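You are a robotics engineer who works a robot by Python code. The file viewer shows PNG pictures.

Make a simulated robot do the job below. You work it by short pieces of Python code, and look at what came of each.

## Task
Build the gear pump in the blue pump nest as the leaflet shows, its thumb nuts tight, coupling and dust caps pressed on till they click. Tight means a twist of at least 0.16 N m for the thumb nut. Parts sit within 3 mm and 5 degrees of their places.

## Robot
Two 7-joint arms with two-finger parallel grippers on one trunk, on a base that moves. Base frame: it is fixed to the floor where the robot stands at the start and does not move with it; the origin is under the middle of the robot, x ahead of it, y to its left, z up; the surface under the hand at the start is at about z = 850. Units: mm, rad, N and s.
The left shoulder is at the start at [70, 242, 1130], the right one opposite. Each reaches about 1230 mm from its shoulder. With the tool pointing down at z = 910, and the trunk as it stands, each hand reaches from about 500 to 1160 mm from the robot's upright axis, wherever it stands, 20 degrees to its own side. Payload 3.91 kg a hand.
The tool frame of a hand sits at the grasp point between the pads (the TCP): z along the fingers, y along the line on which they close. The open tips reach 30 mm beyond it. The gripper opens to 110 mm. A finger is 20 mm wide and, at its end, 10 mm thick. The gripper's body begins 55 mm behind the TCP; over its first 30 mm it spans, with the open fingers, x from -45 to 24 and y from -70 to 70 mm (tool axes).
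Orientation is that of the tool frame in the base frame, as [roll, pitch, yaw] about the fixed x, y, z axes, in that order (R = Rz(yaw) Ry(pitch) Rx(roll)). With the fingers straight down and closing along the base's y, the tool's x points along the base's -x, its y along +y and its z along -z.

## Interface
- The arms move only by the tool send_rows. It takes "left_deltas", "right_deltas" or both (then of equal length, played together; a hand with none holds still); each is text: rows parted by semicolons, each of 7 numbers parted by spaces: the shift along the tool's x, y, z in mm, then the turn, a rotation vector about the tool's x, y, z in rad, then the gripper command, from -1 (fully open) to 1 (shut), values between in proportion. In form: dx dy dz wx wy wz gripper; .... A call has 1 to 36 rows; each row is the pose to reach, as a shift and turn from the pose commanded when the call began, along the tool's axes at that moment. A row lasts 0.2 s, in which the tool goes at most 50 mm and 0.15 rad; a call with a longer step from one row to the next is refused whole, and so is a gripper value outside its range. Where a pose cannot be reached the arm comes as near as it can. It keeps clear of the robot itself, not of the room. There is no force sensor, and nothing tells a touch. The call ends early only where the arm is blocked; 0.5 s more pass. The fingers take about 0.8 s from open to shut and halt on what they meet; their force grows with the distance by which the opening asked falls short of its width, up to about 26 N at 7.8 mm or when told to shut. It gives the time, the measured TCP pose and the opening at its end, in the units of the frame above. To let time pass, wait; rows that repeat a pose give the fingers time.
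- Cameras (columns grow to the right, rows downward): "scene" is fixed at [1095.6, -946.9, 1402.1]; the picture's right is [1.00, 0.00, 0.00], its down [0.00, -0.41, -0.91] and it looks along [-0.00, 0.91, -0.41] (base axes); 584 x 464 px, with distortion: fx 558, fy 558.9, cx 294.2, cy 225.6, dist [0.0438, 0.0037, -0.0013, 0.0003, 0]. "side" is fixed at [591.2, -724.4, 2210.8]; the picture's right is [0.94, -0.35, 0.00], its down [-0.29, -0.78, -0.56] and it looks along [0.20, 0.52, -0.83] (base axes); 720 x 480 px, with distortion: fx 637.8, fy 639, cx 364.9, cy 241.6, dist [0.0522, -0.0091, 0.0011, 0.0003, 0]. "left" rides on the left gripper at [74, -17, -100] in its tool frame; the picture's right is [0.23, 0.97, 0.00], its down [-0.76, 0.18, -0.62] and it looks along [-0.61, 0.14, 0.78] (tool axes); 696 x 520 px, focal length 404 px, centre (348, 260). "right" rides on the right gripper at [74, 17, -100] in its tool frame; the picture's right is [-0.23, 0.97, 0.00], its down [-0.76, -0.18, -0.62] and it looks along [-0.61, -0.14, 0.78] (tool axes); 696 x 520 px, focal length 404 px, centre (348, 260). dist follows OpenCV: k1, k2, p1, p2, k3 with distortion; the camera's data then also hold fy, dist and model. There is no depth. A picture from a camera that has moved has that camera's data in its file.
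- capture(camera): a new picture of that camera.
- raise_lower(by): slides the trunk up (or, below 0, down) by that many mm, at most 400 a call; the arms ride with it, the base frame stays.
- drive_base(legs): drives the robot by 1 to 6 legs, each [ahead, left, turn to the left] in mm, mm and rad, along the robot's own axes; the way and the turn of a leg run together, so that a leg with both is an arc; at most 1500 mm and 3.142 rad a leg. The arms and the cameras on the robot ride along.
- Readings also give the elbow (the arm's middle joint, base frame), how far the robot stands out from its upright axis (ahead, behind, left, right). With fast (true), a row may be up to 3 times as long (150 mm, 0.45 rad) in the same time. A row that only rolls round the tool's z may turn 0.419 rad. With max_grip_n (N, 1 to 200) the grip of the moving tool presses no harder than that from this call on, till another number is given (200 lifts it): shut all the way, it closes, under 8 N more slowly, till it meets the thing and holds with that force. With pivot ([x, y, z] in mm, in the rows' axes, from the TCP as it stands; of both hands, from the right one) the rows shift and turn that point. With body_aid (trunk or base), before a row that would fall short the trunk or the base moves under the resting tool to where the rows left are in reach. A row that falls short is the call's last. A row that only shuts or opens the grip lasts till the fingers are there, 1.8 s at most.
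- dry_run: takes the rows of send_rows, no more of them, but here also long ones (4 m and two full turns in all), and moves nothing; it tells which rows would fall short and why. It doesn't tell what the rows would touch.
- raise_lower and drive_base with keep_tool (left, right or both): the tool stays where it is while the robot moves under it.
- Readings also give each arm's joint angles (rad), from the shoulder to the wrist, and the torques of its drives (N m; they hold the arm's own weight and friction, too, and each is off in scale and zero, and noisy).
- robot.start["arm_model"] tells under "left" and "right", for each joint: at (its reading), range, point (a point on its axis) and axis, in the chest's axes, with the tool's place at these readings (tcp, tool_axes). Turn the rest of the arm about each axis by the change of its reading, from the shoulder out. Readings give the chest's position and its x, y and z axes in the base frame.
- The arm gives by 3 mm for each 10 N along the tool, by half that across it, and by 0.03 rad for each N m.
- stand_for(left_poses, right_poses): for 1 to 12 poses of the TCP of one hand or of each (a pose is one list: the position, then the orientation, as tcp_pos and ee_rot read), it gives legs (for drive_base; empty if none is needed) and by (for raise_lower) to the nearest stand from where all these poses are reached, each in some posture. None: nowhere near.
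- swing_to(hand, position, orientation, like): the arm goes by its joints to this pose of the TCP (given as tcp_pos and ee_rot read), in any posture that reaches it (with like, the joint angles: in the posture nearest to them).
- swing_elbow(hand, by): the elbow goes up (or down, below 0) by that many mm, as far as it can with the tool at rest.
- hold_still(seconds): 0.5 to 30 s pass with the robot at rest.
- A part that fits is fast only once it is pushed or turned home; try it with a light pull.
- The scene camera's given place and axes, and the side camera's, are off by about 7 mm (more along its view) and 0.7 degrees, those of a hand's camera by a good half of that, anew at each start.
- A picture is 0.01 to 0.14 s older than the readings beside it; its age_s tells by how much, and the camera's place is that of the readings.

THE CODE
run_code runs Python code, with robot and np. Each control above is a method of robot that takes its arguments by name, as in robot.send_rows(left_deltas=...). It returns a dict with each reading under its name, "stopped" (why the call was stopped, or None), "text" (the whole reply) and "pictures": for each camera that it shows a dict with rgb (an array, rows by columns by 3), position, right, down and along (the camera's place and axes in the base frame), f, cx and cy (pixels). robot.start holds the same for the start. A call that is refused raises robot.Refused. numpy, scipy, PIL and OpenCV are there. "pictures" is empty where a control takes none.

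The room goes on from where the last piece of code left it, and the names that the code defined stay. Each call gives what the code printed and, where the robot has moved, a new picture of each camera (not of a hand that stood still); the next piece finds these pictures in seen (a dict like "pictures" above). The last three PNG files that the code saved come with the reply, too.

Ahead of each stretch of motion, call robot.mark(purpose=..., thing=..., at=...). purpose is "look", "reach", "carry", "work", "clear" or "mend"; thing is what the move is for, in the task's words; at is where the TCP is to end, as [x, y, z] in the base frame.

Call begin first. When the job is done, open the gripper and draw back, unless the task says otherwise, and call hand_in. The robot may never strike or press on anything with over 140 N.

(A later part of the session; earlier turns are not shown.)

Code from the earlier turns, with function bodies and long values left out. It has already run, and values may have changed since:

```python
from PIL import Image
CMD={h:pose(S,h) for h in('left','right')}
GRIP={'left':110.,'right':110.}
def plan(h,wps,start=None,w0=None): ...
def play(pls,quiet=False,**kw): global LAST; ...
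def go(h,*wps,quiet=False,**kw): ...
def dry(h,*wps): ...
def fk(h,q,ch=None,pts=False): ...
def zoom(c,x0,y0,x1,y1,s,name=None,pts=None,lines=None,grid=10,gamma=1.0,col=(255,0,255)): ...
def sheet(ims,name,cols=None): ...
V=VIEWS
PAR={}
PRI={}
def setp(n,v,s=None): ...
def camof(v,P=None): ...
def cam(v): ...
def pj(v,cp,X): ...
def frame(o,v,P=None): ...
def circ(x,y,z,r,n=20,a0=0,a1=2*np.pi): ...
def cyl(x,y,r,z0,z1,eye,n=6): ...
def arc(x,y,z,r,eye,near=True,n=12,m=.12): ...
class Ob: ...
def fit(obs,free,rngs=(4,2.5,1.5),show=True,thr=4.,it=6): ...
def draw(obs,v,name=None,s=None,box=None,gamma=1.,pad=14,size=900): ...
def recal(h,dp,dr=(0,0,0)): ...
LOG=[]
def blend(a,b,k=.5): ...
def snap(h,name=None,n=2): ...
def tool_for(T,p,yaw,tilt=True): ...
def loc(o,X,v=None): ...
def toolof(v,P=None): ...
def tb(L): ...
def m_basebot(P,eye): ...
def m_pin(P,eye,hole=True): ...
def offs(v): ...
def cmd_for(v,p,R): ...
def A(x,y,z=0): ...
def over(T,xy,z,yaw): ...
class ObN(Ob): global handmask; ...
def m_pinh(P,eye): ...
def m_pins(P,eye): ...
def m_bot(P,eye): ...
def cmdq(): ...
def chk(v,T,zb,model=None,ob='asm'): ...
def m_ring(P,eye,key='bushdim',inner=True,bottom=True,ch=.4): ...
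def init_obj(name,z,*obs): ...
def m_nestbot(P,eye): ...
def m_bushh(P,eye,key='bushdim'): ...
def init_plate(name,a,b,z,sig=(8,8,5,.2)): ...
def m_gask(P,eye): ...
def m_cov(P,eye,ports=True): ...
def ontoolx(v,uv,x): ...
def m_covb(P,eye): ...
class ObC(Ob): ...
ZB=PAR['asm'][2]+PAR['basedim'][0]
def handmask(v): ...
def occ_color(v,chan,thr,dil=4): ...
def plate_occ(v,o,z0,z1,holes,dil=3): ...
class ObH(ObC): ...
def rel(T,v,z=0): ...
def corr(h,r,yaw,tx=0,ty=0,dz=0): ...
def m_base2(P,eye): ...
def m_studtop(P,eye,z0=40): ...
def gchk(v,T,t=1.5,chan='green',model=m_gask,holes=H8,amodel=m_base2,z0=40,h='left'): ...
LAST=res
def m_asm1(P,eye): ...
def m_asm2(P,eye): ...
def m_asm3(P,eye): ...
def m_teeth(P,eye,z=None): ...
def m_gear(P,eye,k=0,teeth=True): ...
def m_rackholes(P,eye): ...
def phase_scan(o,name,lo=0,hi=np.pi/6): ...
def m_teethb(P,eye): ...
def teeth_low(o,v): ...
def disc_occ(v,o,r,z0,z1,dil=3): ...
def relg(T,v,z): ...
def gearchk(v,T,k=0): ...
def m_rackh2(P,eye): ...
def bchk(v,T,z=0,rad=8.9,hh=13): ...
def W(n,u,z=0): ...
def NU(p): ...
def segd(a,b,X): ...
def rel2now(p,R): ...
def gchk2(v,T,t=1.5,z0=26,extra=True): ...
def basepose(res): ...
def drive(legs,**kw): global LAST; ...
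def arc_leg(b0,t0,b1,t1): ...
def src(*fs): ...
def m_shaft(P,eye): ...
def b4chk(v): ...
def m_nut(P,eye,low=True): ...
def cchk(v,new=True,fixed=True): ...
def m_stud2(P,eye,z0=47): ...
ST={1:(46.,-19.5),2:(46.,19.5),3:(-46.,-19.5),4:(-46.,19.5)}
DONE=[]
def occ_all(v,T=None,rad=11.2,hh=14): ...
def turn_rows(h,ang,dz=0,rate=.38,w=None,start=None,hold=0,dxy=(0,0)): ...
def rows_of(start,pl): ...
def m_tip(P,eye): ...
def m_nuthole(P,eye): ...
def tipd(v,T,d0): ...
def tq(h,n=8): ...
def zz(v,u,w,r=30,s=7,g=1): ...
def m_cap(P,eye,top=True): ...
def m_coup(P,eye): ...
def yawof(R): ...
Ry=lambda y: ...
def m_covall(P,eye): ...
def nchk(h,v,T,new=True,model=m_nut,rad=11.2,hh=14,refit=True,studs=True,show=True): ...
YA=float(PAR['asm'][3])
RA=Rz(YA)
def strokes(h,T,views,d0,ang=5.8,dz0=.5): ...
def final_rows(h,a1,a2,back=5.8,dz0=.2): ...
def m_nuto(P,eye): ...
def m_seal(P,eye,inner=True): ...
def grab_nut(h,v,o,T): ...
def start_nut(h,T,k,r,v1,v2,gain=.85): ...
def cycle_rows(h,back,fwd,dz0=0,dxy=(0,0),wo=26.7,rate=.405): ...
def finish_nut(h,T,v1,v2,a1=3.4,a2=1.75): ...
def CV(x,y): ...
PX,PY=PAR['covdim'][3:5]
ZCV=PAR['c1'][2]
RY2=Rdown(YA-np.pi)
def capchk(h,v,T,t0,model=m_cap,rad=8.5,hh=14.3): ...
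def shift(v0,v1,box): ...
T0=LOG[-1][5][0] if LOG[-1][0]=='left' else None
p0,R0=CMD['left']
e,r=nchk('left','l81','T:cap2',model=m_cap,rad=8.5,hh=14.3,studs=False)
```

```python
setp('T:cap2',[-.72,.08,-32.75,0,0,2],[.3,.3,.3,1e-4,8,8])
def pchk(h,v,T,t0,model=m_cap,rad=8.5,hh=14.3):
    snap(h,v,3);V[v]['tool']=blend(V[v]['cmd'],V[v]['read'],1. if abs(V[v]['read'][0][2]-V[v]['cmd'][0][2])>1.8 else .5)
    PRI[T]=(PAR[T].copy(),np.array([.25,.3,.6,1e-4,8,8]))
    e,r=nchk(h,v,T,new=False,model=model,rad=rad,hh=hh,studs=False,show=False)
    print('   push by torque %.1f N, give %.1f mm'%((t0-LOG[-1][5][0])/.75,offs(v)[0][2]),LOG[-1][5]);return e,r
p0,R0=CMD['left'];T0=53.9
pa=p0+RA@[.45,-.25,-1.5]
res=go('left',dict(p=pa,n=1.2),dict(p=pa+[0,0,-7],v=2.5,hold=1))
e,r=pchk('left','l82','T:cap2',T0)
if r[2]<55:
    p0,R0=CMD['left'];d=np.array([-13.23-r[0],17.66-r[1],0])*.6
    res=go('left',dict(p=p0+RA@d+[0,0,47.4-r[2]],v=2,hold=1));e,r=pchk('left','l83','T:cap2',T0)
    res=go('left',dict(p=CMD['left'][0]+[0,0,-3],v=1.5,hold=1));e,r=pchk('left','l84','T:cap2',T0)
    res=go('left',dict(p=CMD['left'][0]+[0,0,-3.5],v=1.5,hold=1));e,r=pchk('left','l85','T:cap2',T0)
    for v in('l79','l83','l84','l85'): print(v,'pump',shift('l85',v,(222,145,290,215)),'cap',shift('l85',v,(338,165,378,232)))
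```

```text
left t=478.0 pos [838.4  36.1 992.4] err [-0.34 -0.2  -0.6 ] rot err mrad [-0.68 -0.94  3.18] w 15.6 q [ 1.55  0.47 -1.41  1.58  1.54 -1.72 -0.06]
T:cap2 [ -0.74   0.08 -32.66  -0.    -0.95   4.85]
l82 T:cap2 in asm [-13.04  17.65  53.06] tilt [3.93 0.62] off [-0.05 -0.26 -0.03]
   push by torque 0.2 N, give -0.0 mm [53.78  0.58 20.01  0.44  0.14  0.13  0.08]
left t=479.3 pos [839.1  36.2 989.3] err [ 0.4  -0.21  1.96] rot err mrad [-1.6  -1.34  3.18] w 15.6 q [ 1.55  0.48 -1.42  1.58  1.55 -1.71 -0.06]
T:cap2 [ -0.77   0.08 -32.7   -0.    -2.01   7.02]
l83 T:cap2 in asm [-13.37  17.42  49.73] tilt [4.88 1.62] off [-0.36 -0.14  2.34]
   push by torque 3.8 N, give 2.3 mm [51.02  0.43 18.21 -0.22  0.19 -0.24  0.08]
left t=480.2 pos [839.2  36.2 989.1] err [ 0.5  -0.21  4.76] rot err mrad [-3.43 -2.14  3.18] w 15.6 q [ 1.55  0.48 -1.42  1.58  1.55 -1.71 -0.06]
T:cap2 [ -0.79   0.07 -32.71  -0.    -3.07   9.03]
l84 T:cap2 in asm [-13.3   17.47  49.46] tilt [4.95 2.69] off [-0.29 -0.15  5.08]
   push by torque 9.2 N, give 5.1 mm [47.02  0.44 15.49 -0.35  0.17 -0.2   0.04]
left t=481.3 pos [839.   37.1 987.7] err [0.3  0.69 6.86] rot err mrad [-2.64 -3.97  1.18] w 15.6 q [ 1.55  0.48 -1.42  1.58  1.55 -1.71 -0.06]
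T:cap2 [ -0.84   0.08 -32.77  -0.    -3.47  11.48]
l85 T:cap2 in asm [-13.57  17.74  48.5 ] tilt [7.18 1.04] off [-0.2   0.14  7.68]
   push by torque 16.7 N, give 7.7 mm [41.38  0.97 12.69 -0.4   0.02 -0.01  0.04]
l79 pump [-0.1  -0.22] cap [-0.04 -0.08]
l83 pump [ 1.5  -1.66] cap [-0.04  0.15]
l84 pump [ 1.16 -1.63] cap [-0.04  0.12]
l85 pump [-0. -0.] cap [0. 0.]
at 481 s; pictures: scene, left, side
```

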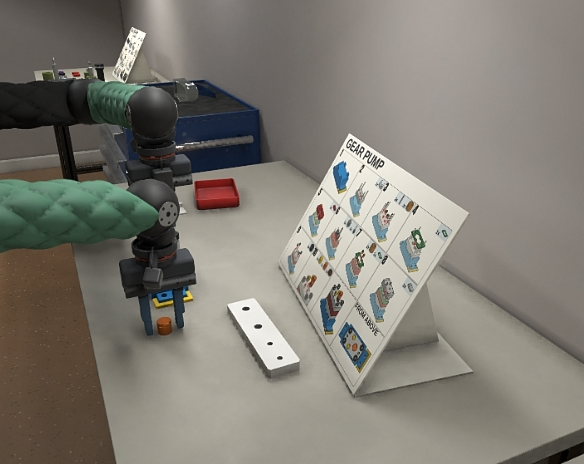

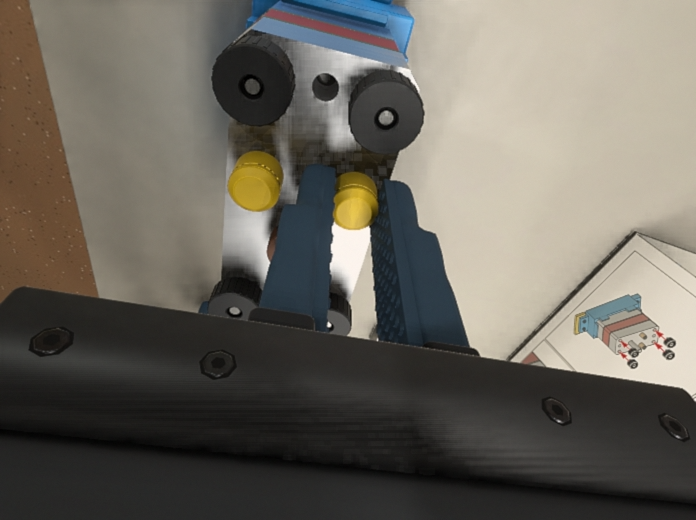

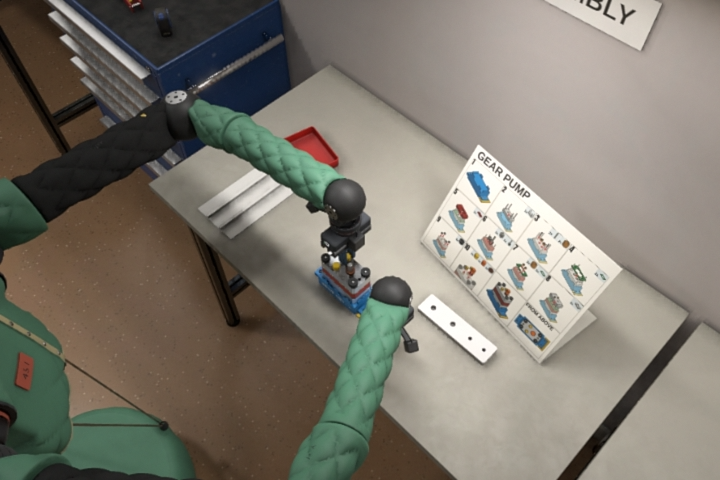

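```python
p0,R0=CMD['left'];zact=p0[2]+offs('l85')[0][2];print(zact)
res=go('left',dict(p=[p0[0],p0[1],zact-.5],v=1.8),dict(p=[p0[0],p0[1],zact+1.1],v=.7,hold=2));cmdq()
snap('left','l86',3);print('pull by torque %.1f N'%((LOG[-1][5][0]-T0)/.75))
print('pump',shift('l85','l86',(222,145,290,215)),'cap',shift('l85','l86',(338,165,378,232)))
```

```text
988.5178228627988
left t=483.4 pos [839.2  37.1 987.5] err [ 0.5   0.69 -2.12] rot err mrad [-2.47  0.66  3.18] w 15.6 q [ 1.55  0.48 -1.42  1.59  1.55 -1.71 -0.06]
torques [41.38  0.97 12.69 -0.4   0.02 -0.01  0.04] [57.75  2.12 23.09 -0.44 -0.12 -0.46  0.07]
pull by torque 5.1 N
pump [-0.02 -0.04] cap [0.02 0.24]
at 483 s; pictures: scene, side
```

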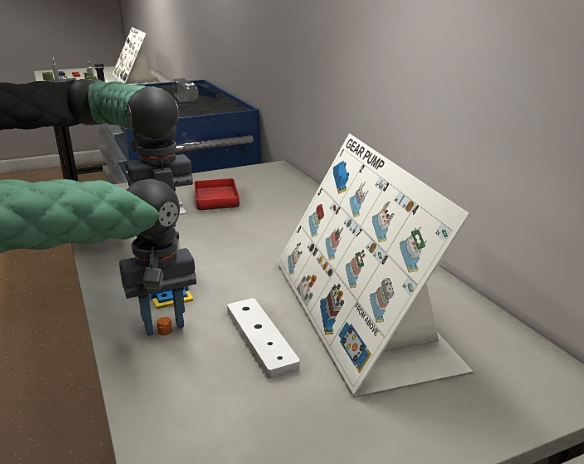

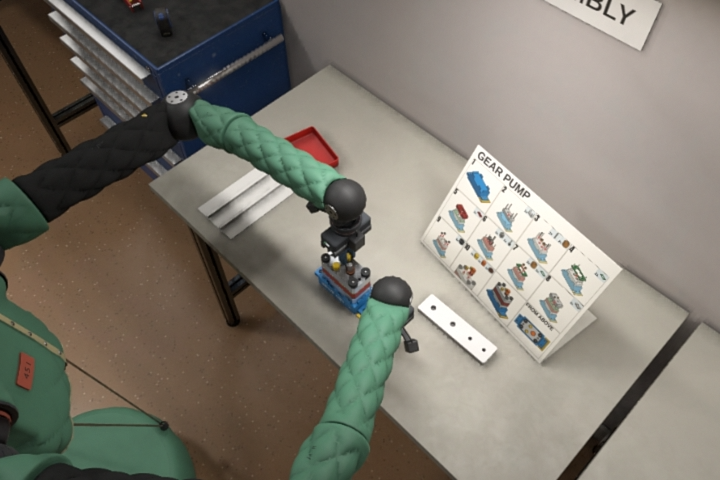

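```python
DONE.append((-13.3,17.7,8.5,48,62.6))
p0,R0=CMD['left'];pb=p0+[0,0,-1.8];REST_L=np.array([725.,290.,1050.])
wl=[dict(p=pb+[0,0,14],v=12),dict(p=pb+RA@[-3,0,36],v=20),dict(p=pb+RA@[-70,0,52],v=34),dict(p=REST_L,w=50,v=40)]
pl=[(pb,R0,0.),(pb,R0,0.),(pb,R0,22.)]+plan('left',wl,start=(pb,R0),w0=22.)
p1,R1=CMD['right'];pr=[(p1,R1,GRIP['right'])]*(len(pl)-5)+[(p1,R1,GRIP['right']*k) for k in(.8,.6,0,0,0)]
robot.mark(purpose="clear",thing="dust cap",at=[float(x) for x in REST_L])
res=play({'left':pl,'right':pr})
snap('right','r82',3)
setp('T:coup',[-.2,0,-34.7,0,0,-1],[1.5,1,.4,1e-4,5,5]);fit([Ob('r82','T:coup',m_coup)],['T:coup'],rngs=(4,3,1.5));setp('T:coup',PAR['T:coup'].copy(),[.3,.3,.3,1e-4,8,8])
pK,_=tool_for('T:coup',CV(15.3,0)+[0,0,ZB+76.3+4.5],YA-np.pi,tilt=False)
p1,R1=CMD['right']
wr=[dict(p=p1+[0,0,14],v=12),dict(p=p1+[-4,14,105],v=32),dict(p=pK+RA@[70,-14,14],R=RY2,v=32),dict(p=pK+RA@[7,-1,8],v=26),dict(p=pK,v=10,hold=2)]
d=dry('right',*wr)
if 'short' not in d['text'] and 20<LAST['right_grip_width']<25:
    robot.mark(purpose="carry",thing="coupling",at=[float(pK[0]),float(pK[1]),float(ZB+62+34.7)])
    res=go('right',*wr);cmdq()
    e,r=nchk('right','r83','T:coup',model=m_coup,rad=12,hh=21,studs=False);draw(e,'r83','b.png',gamma=.8)
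```

```text
left t=488.3 pos [ 725.   290.5 1050.6] err [0.  0.5 0.6] rot err mrad [-5.5   2.63  1.17] w 49.8 q [ 1.58  0.97 -1.33  1.93  1.66 -1.79 -0.19]
right t=488.3 pos [ 866.1 -154.4  884.6] err [-0.57 -1.06 -0.23] rot err mrad [-0.11  2.78  0.77] w 22.6 q [ 1.78  0.6  -1.95  1.57 -1.4   1.31  2.08]
T:coup [-1.634, -0.076, -34.67, -0.0, 1.55, 2.558] +- [0.2, 0.16, 0.33, 0.0, 4.83, 4.65]
r82/T:coup n24 0.37
every row is in reach
right t=491.2 pos [ 832.8    7.3 1022.4] err [-0.43  1.64 -0.39] rot err mrad [-3.66  3.42 -0.23] w 22.6 q [ 1.91  0.41 -1.85  1.56 -1.26  1.43  2.25]
torques [49.61 -3.02 21.73 -2.78  0.05  0.46  0.16] [51.03 -0.49 21.63 -5.14  0.11  0.47  0.13]
T:coup [ -1.8    0.05 -34.63  -0.     2.25  -0.78]
v_r83 [-0.024, 0.124, -0.375, 0.228, 0.259, -1.012] +- [0.12, 0.12, 0.23, 1.38, 1.45, 1.26]
r83/c1 n60 0.21
r83 T:coup in asm [14.26  0.5  80.34] tilt [0.1 4.7] off [-0.24  0.95 -0.57]
at 491 s; pictures: scene, right, left, side, b.png
```

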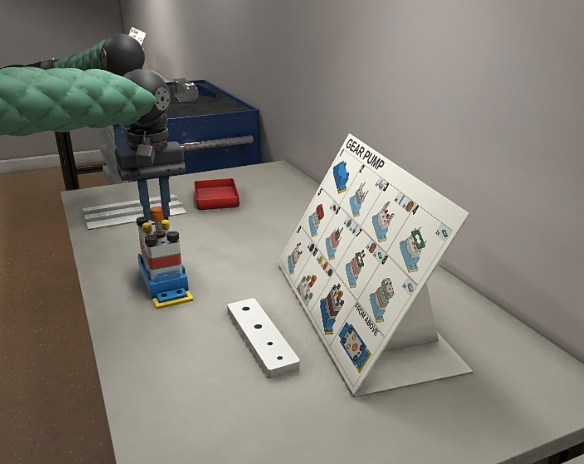

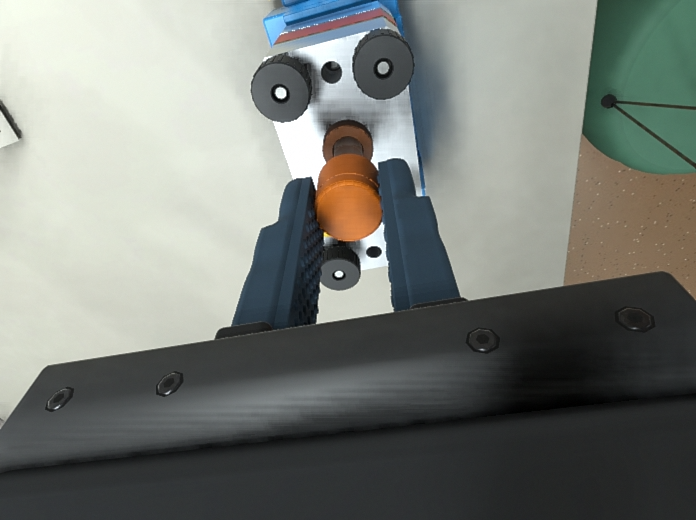

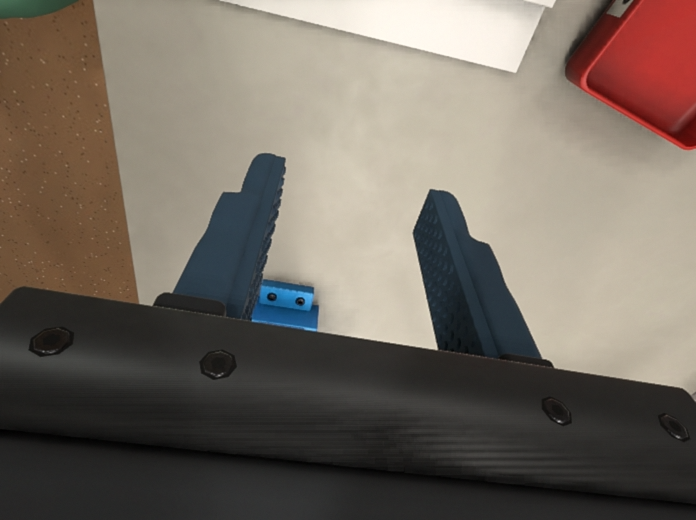

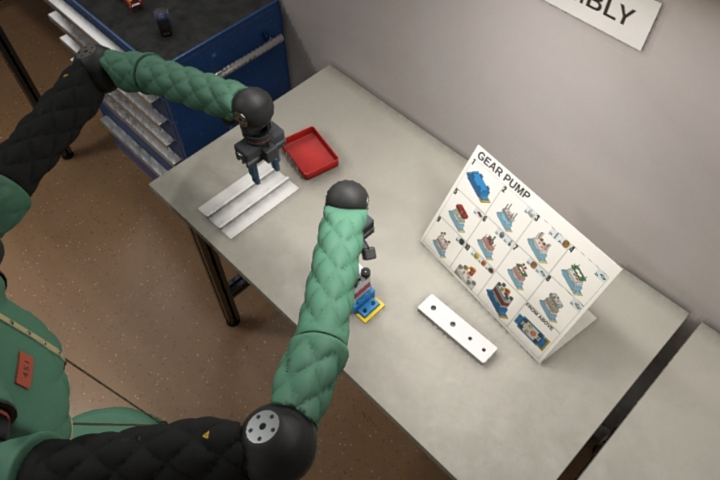

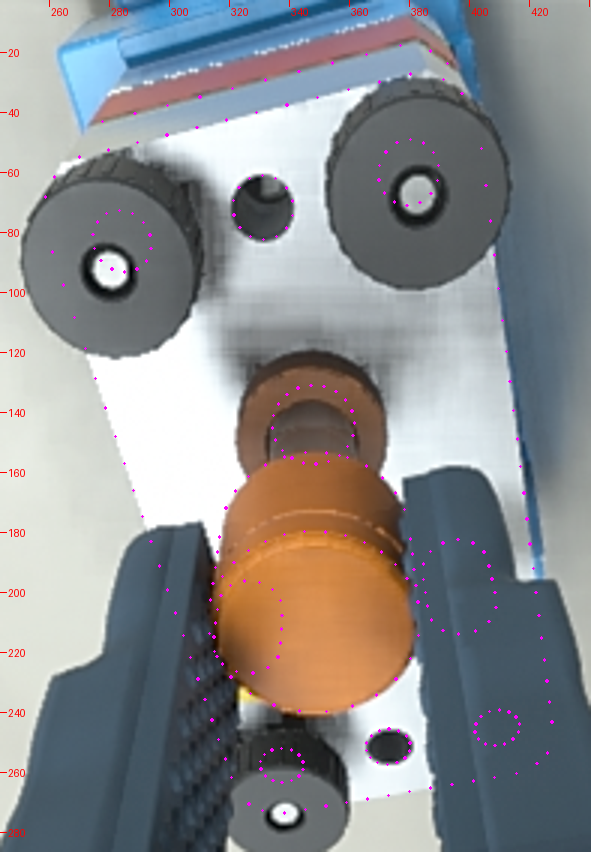

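```python
def m_stop(P,eye):
    return cyl(0,0,5.9,-18,-3,eye,6)+[arc(0,0,-1.2,5.9,eye,False,12)]
setp('stop',[*CV(15.3,0)[:2],ZB+76.5,0],[1,1,1.5,1e-6])
for v in('r74','l73','l46'): V[v].pop('occ',None)
e=[ObN(v,'stop',m_stop) for v in('r74','l73','l46')];fit(e,['stop'],rngs=(3,2,1.5))
sp=loc('asm',PAR['stop'][:3])-[0,0,PAR['basedim'][0]];print(sp)
p0,R0=CMD['right'];T0=LOG[-1][5][0]
d=np.array([sp[0]-r[0],sp[1]-r[1],0]);print(d)
if np.abs(d).max()<1.6:
    pa=p0+RA@d*.9+[0,0,-1]
    res=go('right',dict(p=pa,n=1.5),dict(p=pa+[0,0,72-r[2]+1],v=2.2,hold=1))
    e,r=pchk('right','r84','T:coup',T0,m_coup,12,21)
    if r[2]<73.3 and LOG[-1][5][0]>T0-2.5:
        p0,R0=CMD['right'];d=np.array([sp[0]-r[0],sp[1]-r[1],0])*.6
        robot.mark(purpose="work",thing="coupling",at=[float(p0[0]),float(p0[1]),float(ZB+62+34.7)])
        res=go('right',dict(p=p0+RA@d+[0,0,61.5-r[2]],v=2.5,hold=1));e,r=pchk('right','r85','T:coup',T0,m_coup,12,21)
```

```text
stop [834.132, 4.45, 983.089, 0.0] +- [0.05, 0.06, 0.13, 0.0]
r74/stop n24 0.32 | l73/stop n23 0.38 | l46/stop n20 0.47
[14.86  0.84 75.84]
[0.6  0.33 0.  ]
right t=492.9 pos [ 832.8    6.4 1015.6] err [-0.92  1.12  1.15] rot err mrad [-3.66  3.42 -0.23] w 22.6 q [ 1.9   0.41 -1.86  1.56 -1.27  1.42  2.25]
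T:coup [ -1.89   0.15 -34.43  -0.     3.07  -2.98]
r84 T:coup in asm [15.74  0.54 73.88] tilt [2.31 5.44] off [-0.06  0.1   1.11]
   push by torque 1.4 N, give 1.1 mm [49.98 -0.99 21.41 -5.18  0.17  0.46  0.06]
at 493 s; pictures: scene, right, side
```

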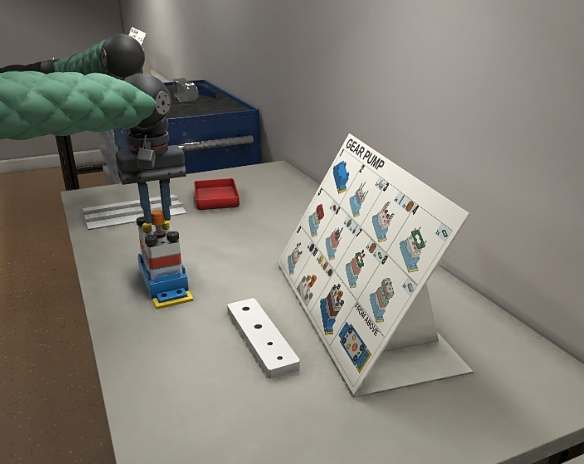

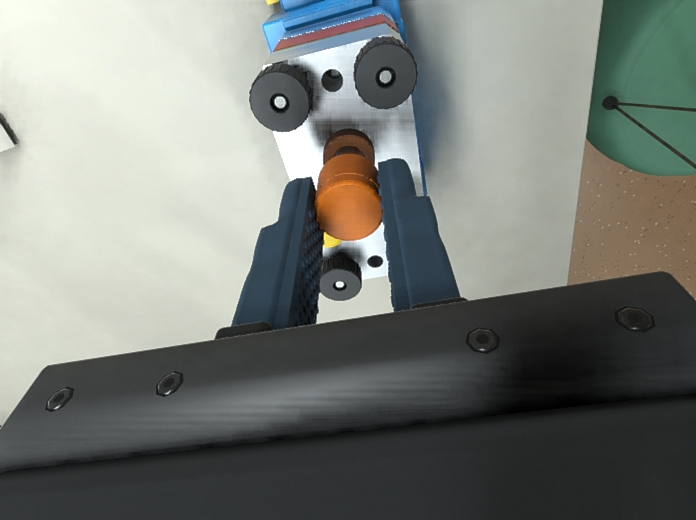

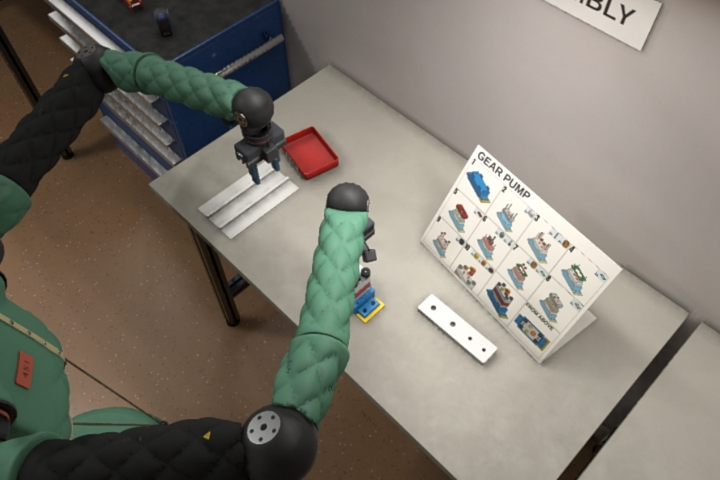

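```python
p0,R0=CMD['right']
pa=p0+RA@[-.7,.25,0]
res=go('right',dict(p=pa,n=1),dict(p=pa+[0,0,-3],v=1.5,hold=1))
e,r=pchk('right','r85','T:coup',T0,m_coup,12,21)
if r[2]<71 and LOG[-1][5][0]>T0-2.5:
    p0,R0=CMD['right'];d=np.array([sp[0]-r[0],sp[1]-r[1],0])*.5
    robot.mark(purpose="work",thing="coupling",at=[float(p0[0]),float(p0[1]),float(ZB+62+34.7)])
    res=go('right',dict(p=p0+RA@d+[0,0,61.-r[2]],v=2.5,hold=1));e,r=pchk('right','r86','T:coup',T0,m_coup,12,21)
```

```text
right t=494.2 pos [ 833.2    5.3 1013.1] err [-0.47 -0.72  1.65] rot err mrad [-2.86  1.59 -0.23] w 22.6 q [ 1.9   0.41 -1.86  1.56 -1.27  1.42  2.26]
T:coup [ -2.     0.14 -34.22  -0.     4.25  -3.61]
r85 T:coup in asm [15.47  0.47 71.78] tilt [3.09 5.71] off [-0.26 -0.35  1.8 ]
   push by torque 3.8 N, give 1.8 mm [48.17 -1.88 19.99 -3.71  0.48  0.41  0.1 ]
at 494 s; pictures: scene, side
```

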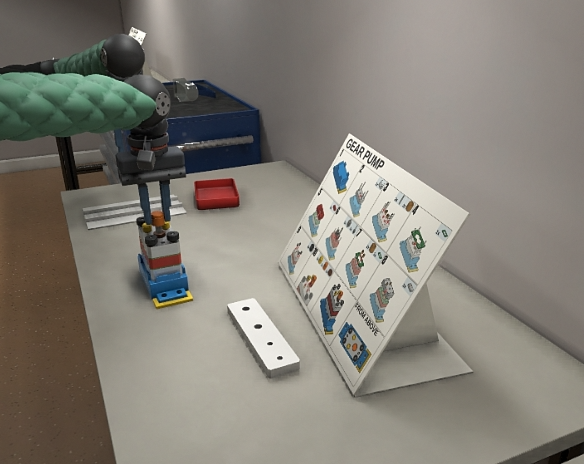

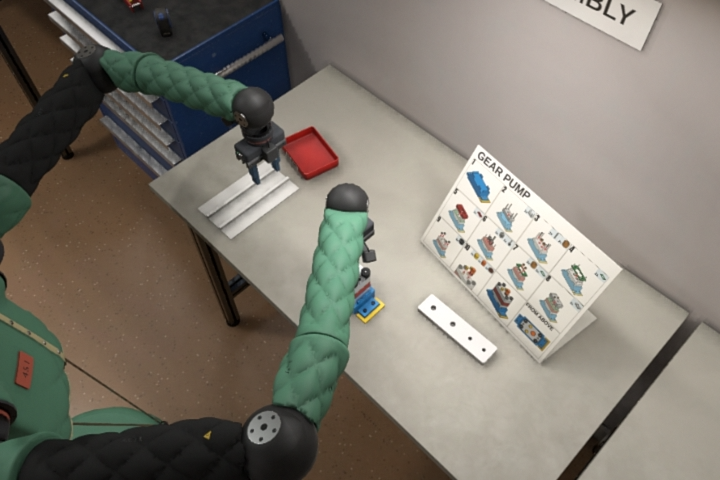

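```python
def force(h,t,t0,q,off=35):
    P0,Q0=fk(h,q);x0=P0+Q0[:,2]*off;J=[]
    for i in range(7):
        qq=np.array(q,float);qq[i]+=1e-4;P,Q=fk(h,qq);J.append((P+Q[:,2]*off-x0)/1e-4/1000)
    J=np.array(J);w=1/np.array([.5,.5,.3,.3,.08,.08,.04])
    f=np.linalg.lstsq(J*w[:,None],(t-t0)*w,rcond=None)[0];return RA.T@f
Lr=[l for l in LOG if l[0]=='right'];t0=Lr[-3][5]
for l in Lr[-3:]: print(round(float(l[1])),force('right',l[5],t0,l[4]))
print('cap1');t0=Lr[-13][5] if False else [l for l in Lr if abs(l[1]-455.5)<.3][0][5]
for l in Lr:
    if 455<l[1]<461: print(round(float(l[1]),1),force('right',l[5],t0,l[4]))
print('cap2');Ll=[l for l in LOG if l[0]=='left'];t0=[l for l in Ll if abs(l[1]-478)<.3][0][5]
for l in Ll:
    if 469<l[1]<484: print(round(float(l[1]),1),force('left',l[5],t0,l[4]))
sheet([zoom(V[v],300,110,400,250,5) for v in('r83','r84','r85')],'b.png')
for v in('r84','r85'): print(shift('r83',v,(325,160,378,240)))
```

```text
491 [0. 0. 0.]
493 [-0.26  0.01 -0.87]
494 [-1.46 -0.82 -3.8 ]
cap1
455.5 [0. 0. 0.]
456.8 [-0.68  1.16 -7.92]
457.7 [ -0.91   1.35 -10.95]
458.6 [ -2.31   3.31 -17.13]
460.1 [-3.23 -0.93  0.4 ]
460.6 [-2.93 -1.83  2.62]
cap2
470.0 [-1.02 -0.24  1.19]
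471.5 [-2.36 -0.42  0.24]
473.6 [ -2.2    0.61 -12.52]
475.3 [-1.28 -0.17  0.81]
476.5 [-1.07 -0.    1.15]
478.0 [0. 0. 0.]
479.3 [-1.36 -0.15 -3.23]
480.2 [-1.17 -0.01 -8.47]
481.3 [ -0.4    0.68 -14.86]
483.4 [-2.57  1.01  5.95]
[0.98 0.04]
[1.04 0.05]
at 494 s; pictures: b.png
```

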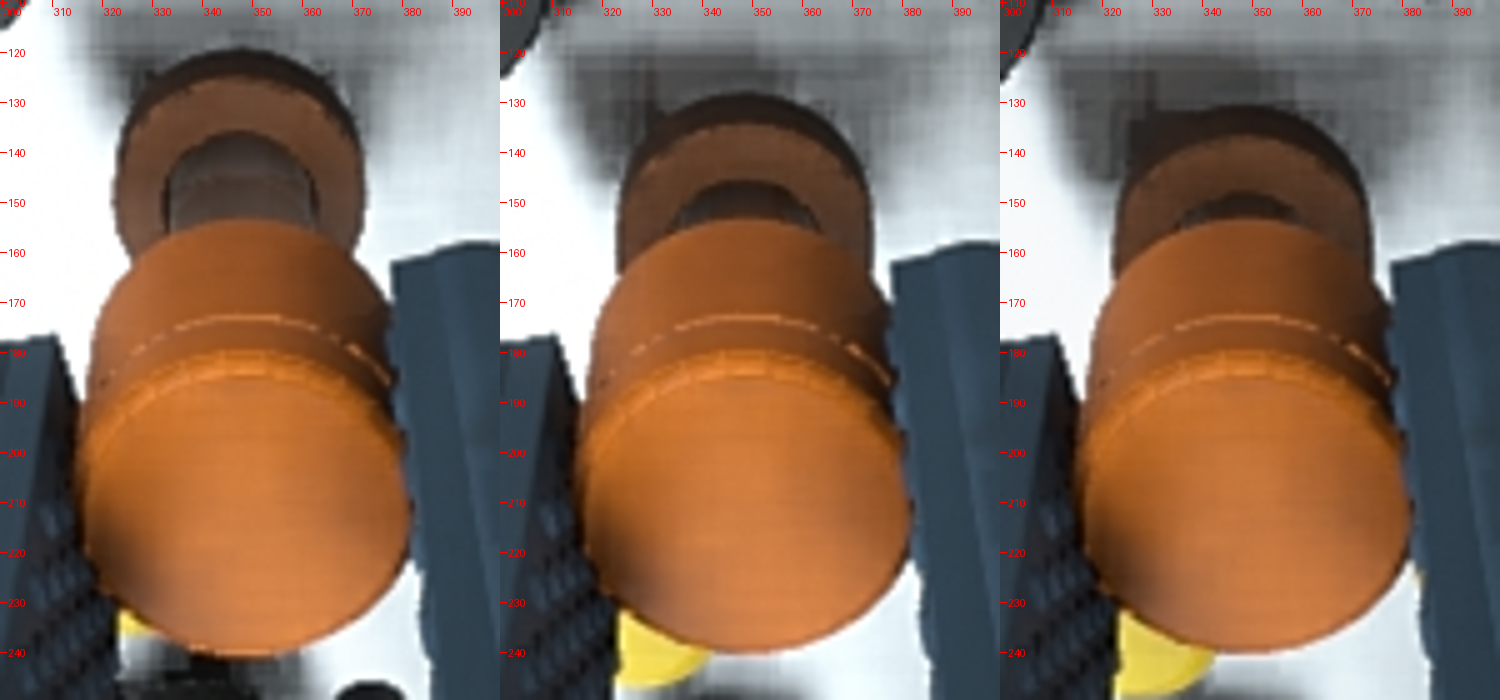

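```python
setp('T:coup',[-1.8,.1,-34.6,0,2.5,-1],[.3,.3,.3,1e-4,8,8]);TK=PAR['T:coup'].copy()
def kchk(v):
    setp('T:coup',TK.copy(),[.3,.3,.3,1e-4,8,8])
    e,r=pchk('right',v,'T:coup',T0,m_coup,12,21);print('   force',force('right',LOG[-1][5],TQK,LOG[-1][4]));return e,r
TQK=Lr[-3][5]
p0,R0=CMD['right']
robot.mark(purpose="work",thing="coupling",at=[float(p0[0]),float(p0[1]),float(ZB+62+34.7)])
pa=p0+RA@[.35,.25,0];pa[2]=ZB+60.5+34.6
res=go('right',dict(p=pa,v=2.2,hold=1));e,r=kchk('r86')
```

```text
right t=495.7 pos [ 833.3    5.7 1005.7] err [-0.74 -0.1   3.28] rot err mrad [-3.56 -4.36 -0.22] w 22.6 q [ 1.89  0.4  -1.87  1.56 -1.28  1.41  2.26]
T:coup [ -1.9    0.12 -34.39   0.     3.23  -2.38]
r86 T:coup in asm [15.64  0.9  65.6 ] tilt [-1.95  0.64] off [-0.33 -0.14  4.81]
   push by torque 9.5 N, give 4.8 mm [43.89 -1.46 17.56 -3.74 -0.03 -0.09  0.06]
   force [-1.07  2.23 -9.57]
at 496 s; pictures: scene, right, side
```

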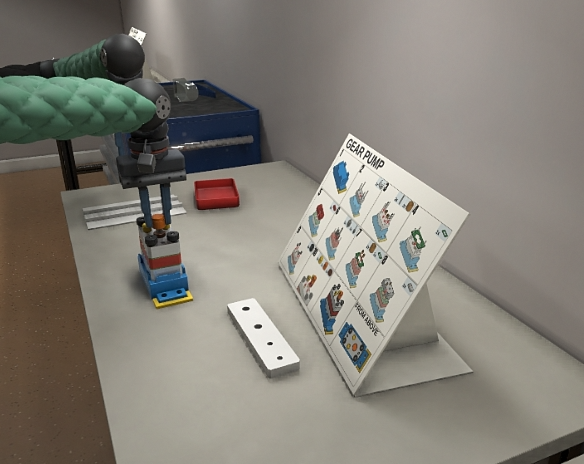

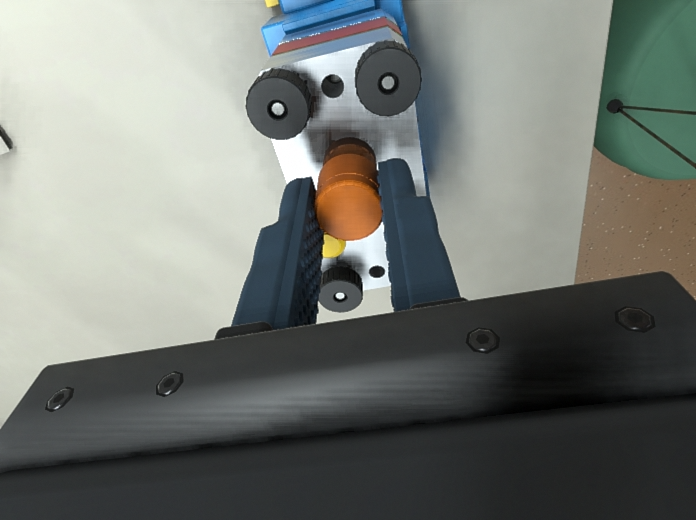

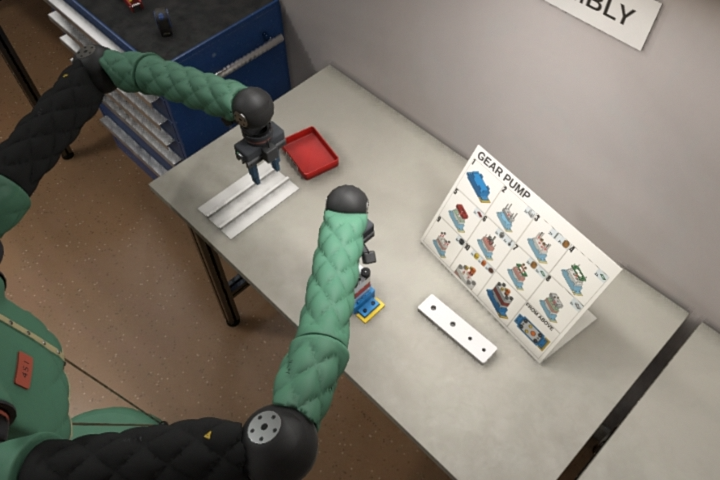

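```python
p0,R0=CMD['right']
res=go('right',dict(p=p0+RA@[0,-.3,-4],v=1.5,hold=1));e,r=kchk('r87')
BX=(245,65,312,140)
print('pump',shift('r86','r87',BX),'coupling',shift('r86','r87',(325,160,378,240)))
```

```text
right t=497.0 pos [ 834.6    5.  1002.8] err [ 0.83 -0.68  4.38] rot err mrad [-1.73 -3.57 -0.22] w 22.6 q [ 1.89  0.41 -1.87  1.56 -1.29  1.41  2.26]
T:coup [ -1.89   0.15 -34.59   0.     2.49   0.67]
r87 T:coup in asm [15.78  0.93 61.34] tilt [-3.35  0.2 ] off [ 0.1  -0.19  4.76]
   push by torque 10.5 N, give 4.8 mm [43.16 -1.86 17.24 -4.21 -0.09  0.13  0.04]
   force [-0.42  1.88 -9.99]
pump [-1.85  4.13] coupling [ 0.17 -0.01]
at 497 s; pictures: scene, right, side
```

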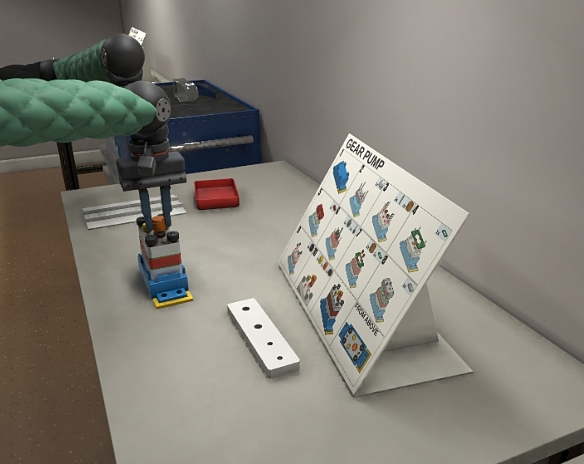

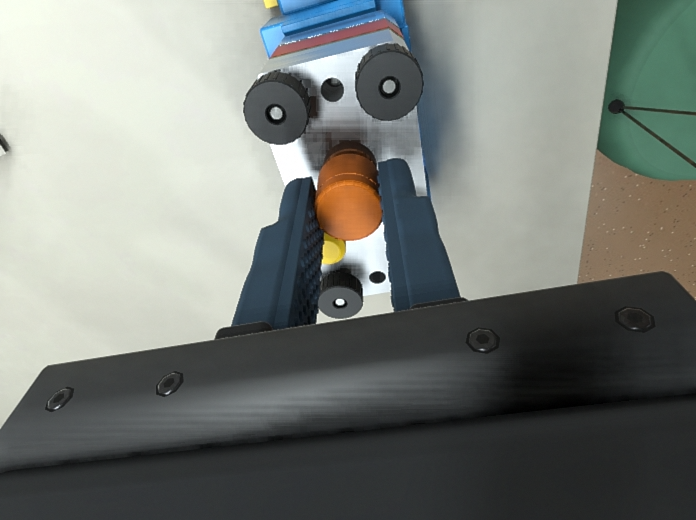

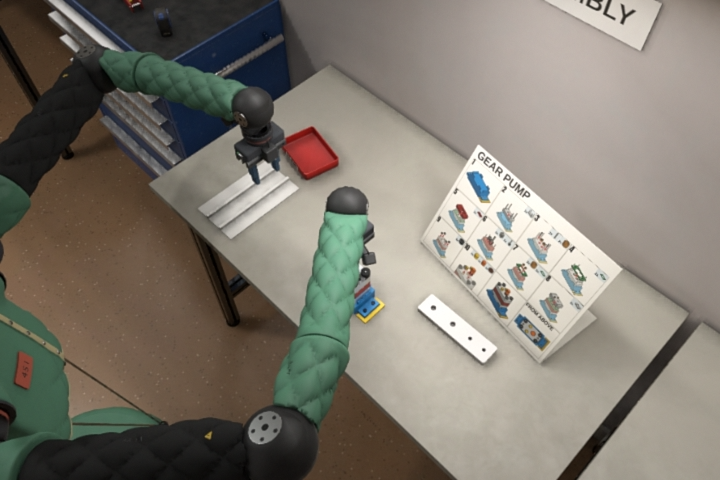

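```python
p0,R0=CMD['right']
res=go('right',dict(p=p0+RA@[0,-.3,-3.5],v=1.5,hold=1));e,r=kchk('r88')
print('pump',shift('r87','r88',BX),'coupling',shift('r87','r88',(325,160,378,240)))
```

```text
right t=498.1 pos [ 834.4    4.9 1002.6] err [ 0.91 -0.66  7.68] rot err mrad [-2.77 -6.2  -0.22] w 22.6 q [ 1.89  0.4  -1.87  1.56 -1.29  1.41  2.26]
T:coup [ -1.86   0.16 -34.58   0.     2.57   0.05]
r88 T:coup in asm [15.79  0.69 61.29] tilt [-4.45 -1.64] off [ 0.09 -0.16  8.19]
   push by torque 15.9 N, give 8.2 mm [39.13 -2.86 14.14 -3.48 -0.13  0.    0.04]
   force [ -0.62   2.54 -15.98]
pump [-0.56  0.28] coupling [-0.17  0.08]
at 498 s; pictures: scene, side
```

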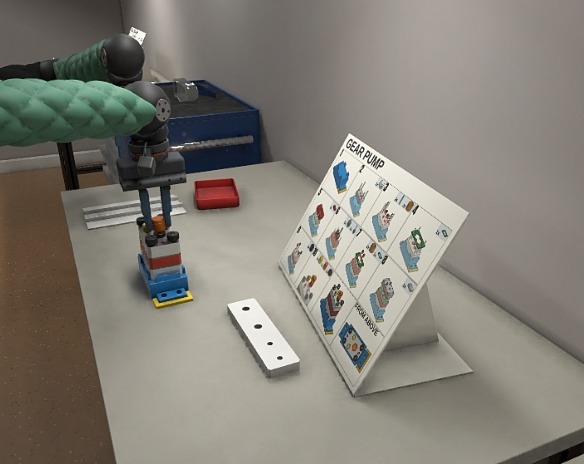

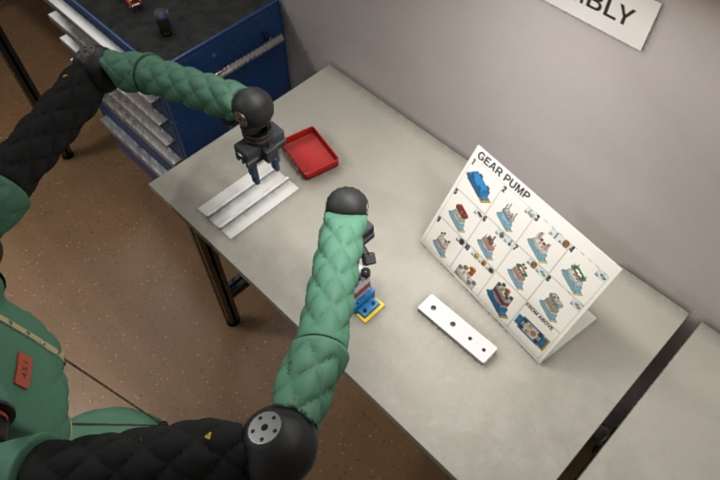

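```python
def seam(v,T,rad,uv):
    zs=np.arange(4,20,.05);p,R=frame(T,v);eye=(cam(v)['position']-p)@R;u=eye[:2]/np.linalg.norm(eye[:2])
    X=np.c_[np.tile(u*rad,(len(zs),1)),zs]@R.T+p;U=pj(v,camof(v),X)
    col=V[v]['rgb'][:,int(round(U[len(U)//2,0]))-2:int(round(U[len(U)//2,0]))+3].astype(float).mean((1,2))
    y=np.arange(uv-3,uv+4);w=np.clip(col[y]-np.linspace(col[y[0]],col[y[-1]],7),0,None);yy=(w*y).sum()/w.sum()
    return np.interp(yy,U[:,1],zs)
print('seam coupling',seam('r83','T:coup',11.9,173),'cap',seam('r73','T:cap1',8.3,180))
p0,R0=CMD['right']
res=go('right',dict(p=p0+RA@[0,-.3,-4],v=1.5,hold=1));e,r=kchk('r89')
print('pump',shift('r88','r89',BX),'coupling',shift('r88','r89',(325,160,378,240)))
```

```text
seam coupling 15.667117257811444 cap 9.217884055401475
right t=499.4 pos [ 833.3    5.2 1000.6] err [ 0.09 -0.24  9.68] rot err mrad [-2.77 -6.2  -0.22] w 22.7 q [ 1.89  0.4  -1.87  1.56 -1.29  1.41  2.26]
T:coup [ -1.78   0.13 -34.15   0.     2.67   0.28]
r89 T:coup in asm [15.59  0.73 60.55] tilt [-4.58 -1.86] off [ 0.33  0.06 11.03]
   push by torque 22.7 N, give 11.0 mm [34.01 -3.39 10.56 -2.18 -0.24 -0.19  0.09]
   force [ -0.83   3.38 -23.29]
pump [-0.35  0.53] coupling [0.22 0.98]
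at 499 s; pictures: scene, side
```

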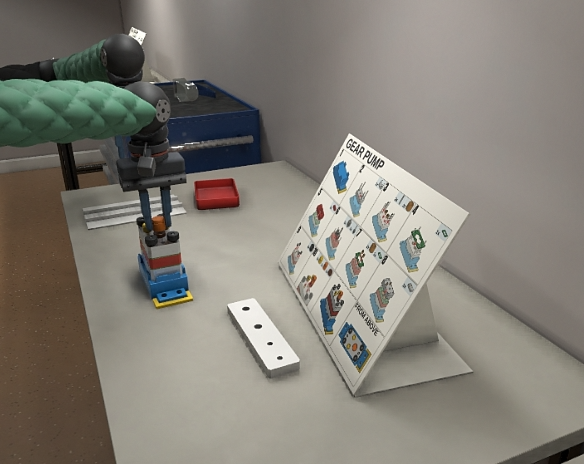

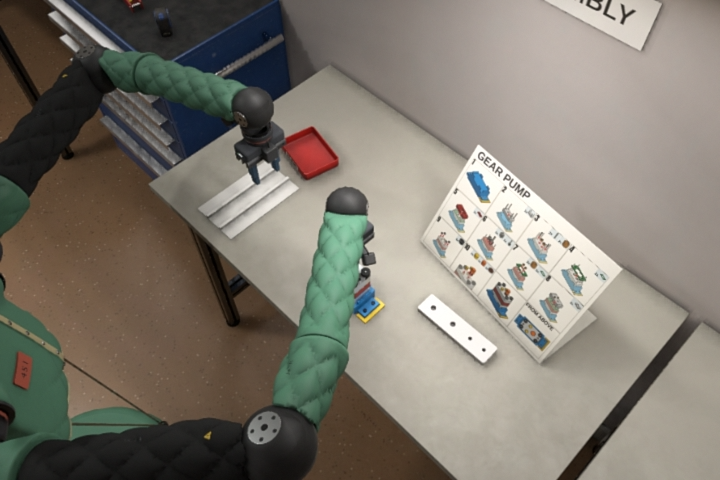

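```python
def m_nutsd(P,eye):
    ro,ri,h,z0=P['nutdim'];t=P['basedim'][0];zn=P['nutz'][0];out=[]
    for x,y in ST.values():
        out+=[circ(x,y,t+zn+h,ri,12)]
    return out
setp('nutz',[46.3],[1])
vs=['r83','r84','r85','r86','r87','r88','r89']
for v in vs:
    V[v].pop('occ',None);V[v]['occ']=disc_occ(v,'T:coup',12,0,21)
    PRI['v_'+v]=(PRI['v_'+v][0],np.array([2,2,3,2.5,2.5,2.5]))
e=[Ob(v,'asm',m_nutsd) for v in vs]+[Ob(v,'c1',m_covall) for v in vs]
fit(e,['nutz']+['v_'+v for v in vs],rngs=(3,2,1.5),show=False);print(PAR['nutz'])
for v in vs:
    V[v].pop('occ',None)
    setp('T:k',[-1.8,.1,-34.6,0,2.5,-1],[1e-3,.5,1.5,1e-4,3,3]);fit([Ob(v,'T:k',m_coup)],['T:k'],rngs=(3,2,1.5),show=False)
    p,R=frame('T:k',v);r=loc('asm',p)-[0,0,PAR['basedim'][0]]
    setp('kk',[*PAR['stop'][:2],p[2],0],[1e-3,1e-3,3,1e-6]);fit([Ob(v,'kk',m_coup)],['kk'],rngs=(4,3,2,1.5),show=False)
    print(v,'T',PAR['T:k'][:3],'in asm',r,'TCP z %.2f'%toolof(v)[0][2],'| on the shaft axis: %.2f'%(PAR['kk'][2]-ZB))
snap('scene','sc89',10)
setp('kk',[*PAR['stop'][:2],ZB+61,0],[.3,.3,3,1e-6]);e=[ObN('sc89','kk',m_coup)]
draw(e+[ObN('sc89','asm',m_nutsd),ObN('sc89','c1',m_covall)],'sc89','a.png',box=(135,205,190,260),s=16)
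```

```text
[47.29]
r83 T [ -1.8    0.14 -34.63] in asm [14.37  0.36 80.14] TCP z 1022.02 | on the shaft axis: 80.92
r84 T [ -1.8    0.16 -34.64] in asm [15.79  0.5  73.81] TCP z 1015.70 | on the shaft axis: 72.71
r85 T [ -1.8    0.1  -34.65] in asm [15.39  0.49 71.57] TCP z 1013.46 | on the shaft axis: 70.27
r86 T [ -1.8   0.1 -34.6] in asm [15.69  0.88 65.67] TCP z 1007.52 | on the shaft axis: 64.02
r87 T [ -1.8    0.15 -34.72] in asm [15.75  0.93 61.24] TCP z 1003.20 | on the shaft axis: 59.67
r88 T [ -1.8    0.16 -34.68] in asm [15.79  0.64 61.31] TCP z 1003.23 | on the shaft axis: 59.47
r89 T [ -1.8    0.15 -34.04] in asm [15.72  0.7  60.94] TCP z 1002.23 | on the shaft axis: 59.13
at 499 s; pictures: a.png
```

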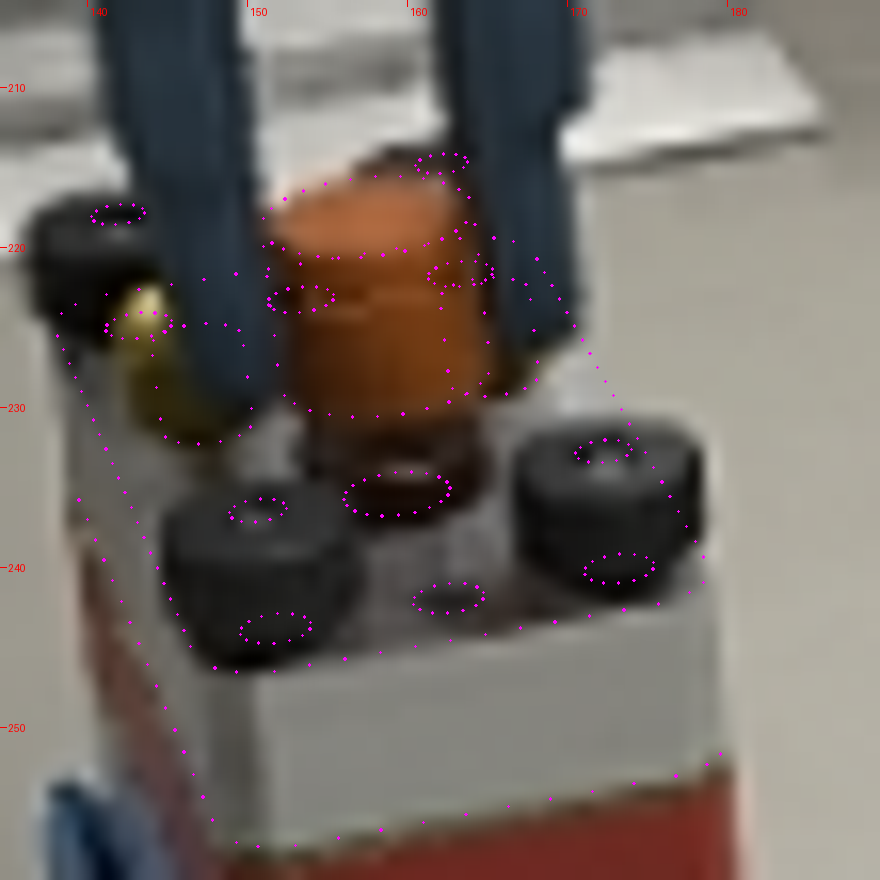

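```python
def m_ktop(P,eye):
    r_,h=P['coupdim']
    return [arc(0,0,h-.7,r_,eye,False,12,.8),arc(0,0,h-.7,r_,eye,True,12,.8),arc(0,0,.3,r_,eye,True,12,.8)]
# same model on the coupling standing on the table, to take out the edge bias
for v,o,z0 in(('scene55','coup',849.8),('sc89','stop',ZB+60.5)):
    setp('kk',[*PAR[o][:2],z0,0],[1e-3,1e-3,3,1e-6]);fit([ObN(v,'kk',m_ktop)],['kk'],rngs=(1.5,1.2,1));print(v,PAR['kk'][2]-z0,PAR['kk'][2]-ZB)
e=[ObN('sc89','kk',m_ktop)]
draw(e,'sc89','a.png',box=(145,210,172,240),s=24)
setp('st2',PAR['stop'].copy(),[1e-3,1e-3,2,1e-6])
def m_stop2(P,eye): return [circ(0,0,0,4.7,16)]+cyl(0,0,5.9,-18,-3,eye,6)
draw([ObN('sc34','st2',m_stop2)],'sc34','b.png',box=(145,210,172,240),s=24)
sheet([Image.open('a.png'),Image.open('b.png')],'a.png')
# cover in the same picture as a reference
setp('cc',PAR['c1'].copy(),[1e-3,1e-3,2,1e-6]);fit([ObN('sc89','cc',m_covb)],['cc'],rngs=(1.5,1.2,1));print(PAR['cc'][2]-PAR['c1'][2])
# shaft top from hand cameras on both sides, using its flat top
def m_stop3(P,eye): return [circ(0,0,0,P['tipr'][0],20)]+cyl(0,0,5.9,-15,-3,eye,6)
setp('tipr',[4.7],[.5]);setp('st3',PAR['stop'].copy(),[1,1,1.5,1e-6])
e=[ObN(v,'st3',m_stop3) for v in('l73','l46','l34','r63','r74','l49')][:2]+[ObN(v,'st3',m_stop3) for v in('r74','l49','l51')]
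fit(e,['st3','tipr'],rngs=(2,1.5));print(loc('asm',PAR['st3'][:3])-[0,0,PAR['basedim'][0]])
```

```text
kk [867.086, -153.506, 849.362, 0.0] +- [0.0, 0.0, 0.25, 0.0]
scene55/kk n36 0.17
scene55 -0.4379613024623268 -57.95342541489845
kk [834.132, 4.45, 968.274, 0.0] +- [0.0, 0.0, 0.28, 0.0]
sc89/kk n36 0.22
sc89 0.45822615889460394 60.958226158894604
cc [827.942, 18.257, 952.873, -1.167] +- [0.0, 0.0, 0.38, 0.0]
sc89/cc n28 0.16
-0.515923143114378
st3 [833.973, 4.585, 983.267, 0.0] +- [0.04, 0.05, 0.08, 0.0]
tipr [4.903] +- [0.04]
l73/st3 n30 0.39 | l46/st3 n28 0.42 | r74/st3 n28 0.51 | l49/st3 n32 0.33 | l51/st3 n31 0.47
[14.67  0.74 76.02]
at 499 s; pictures: b.png, a.png
```

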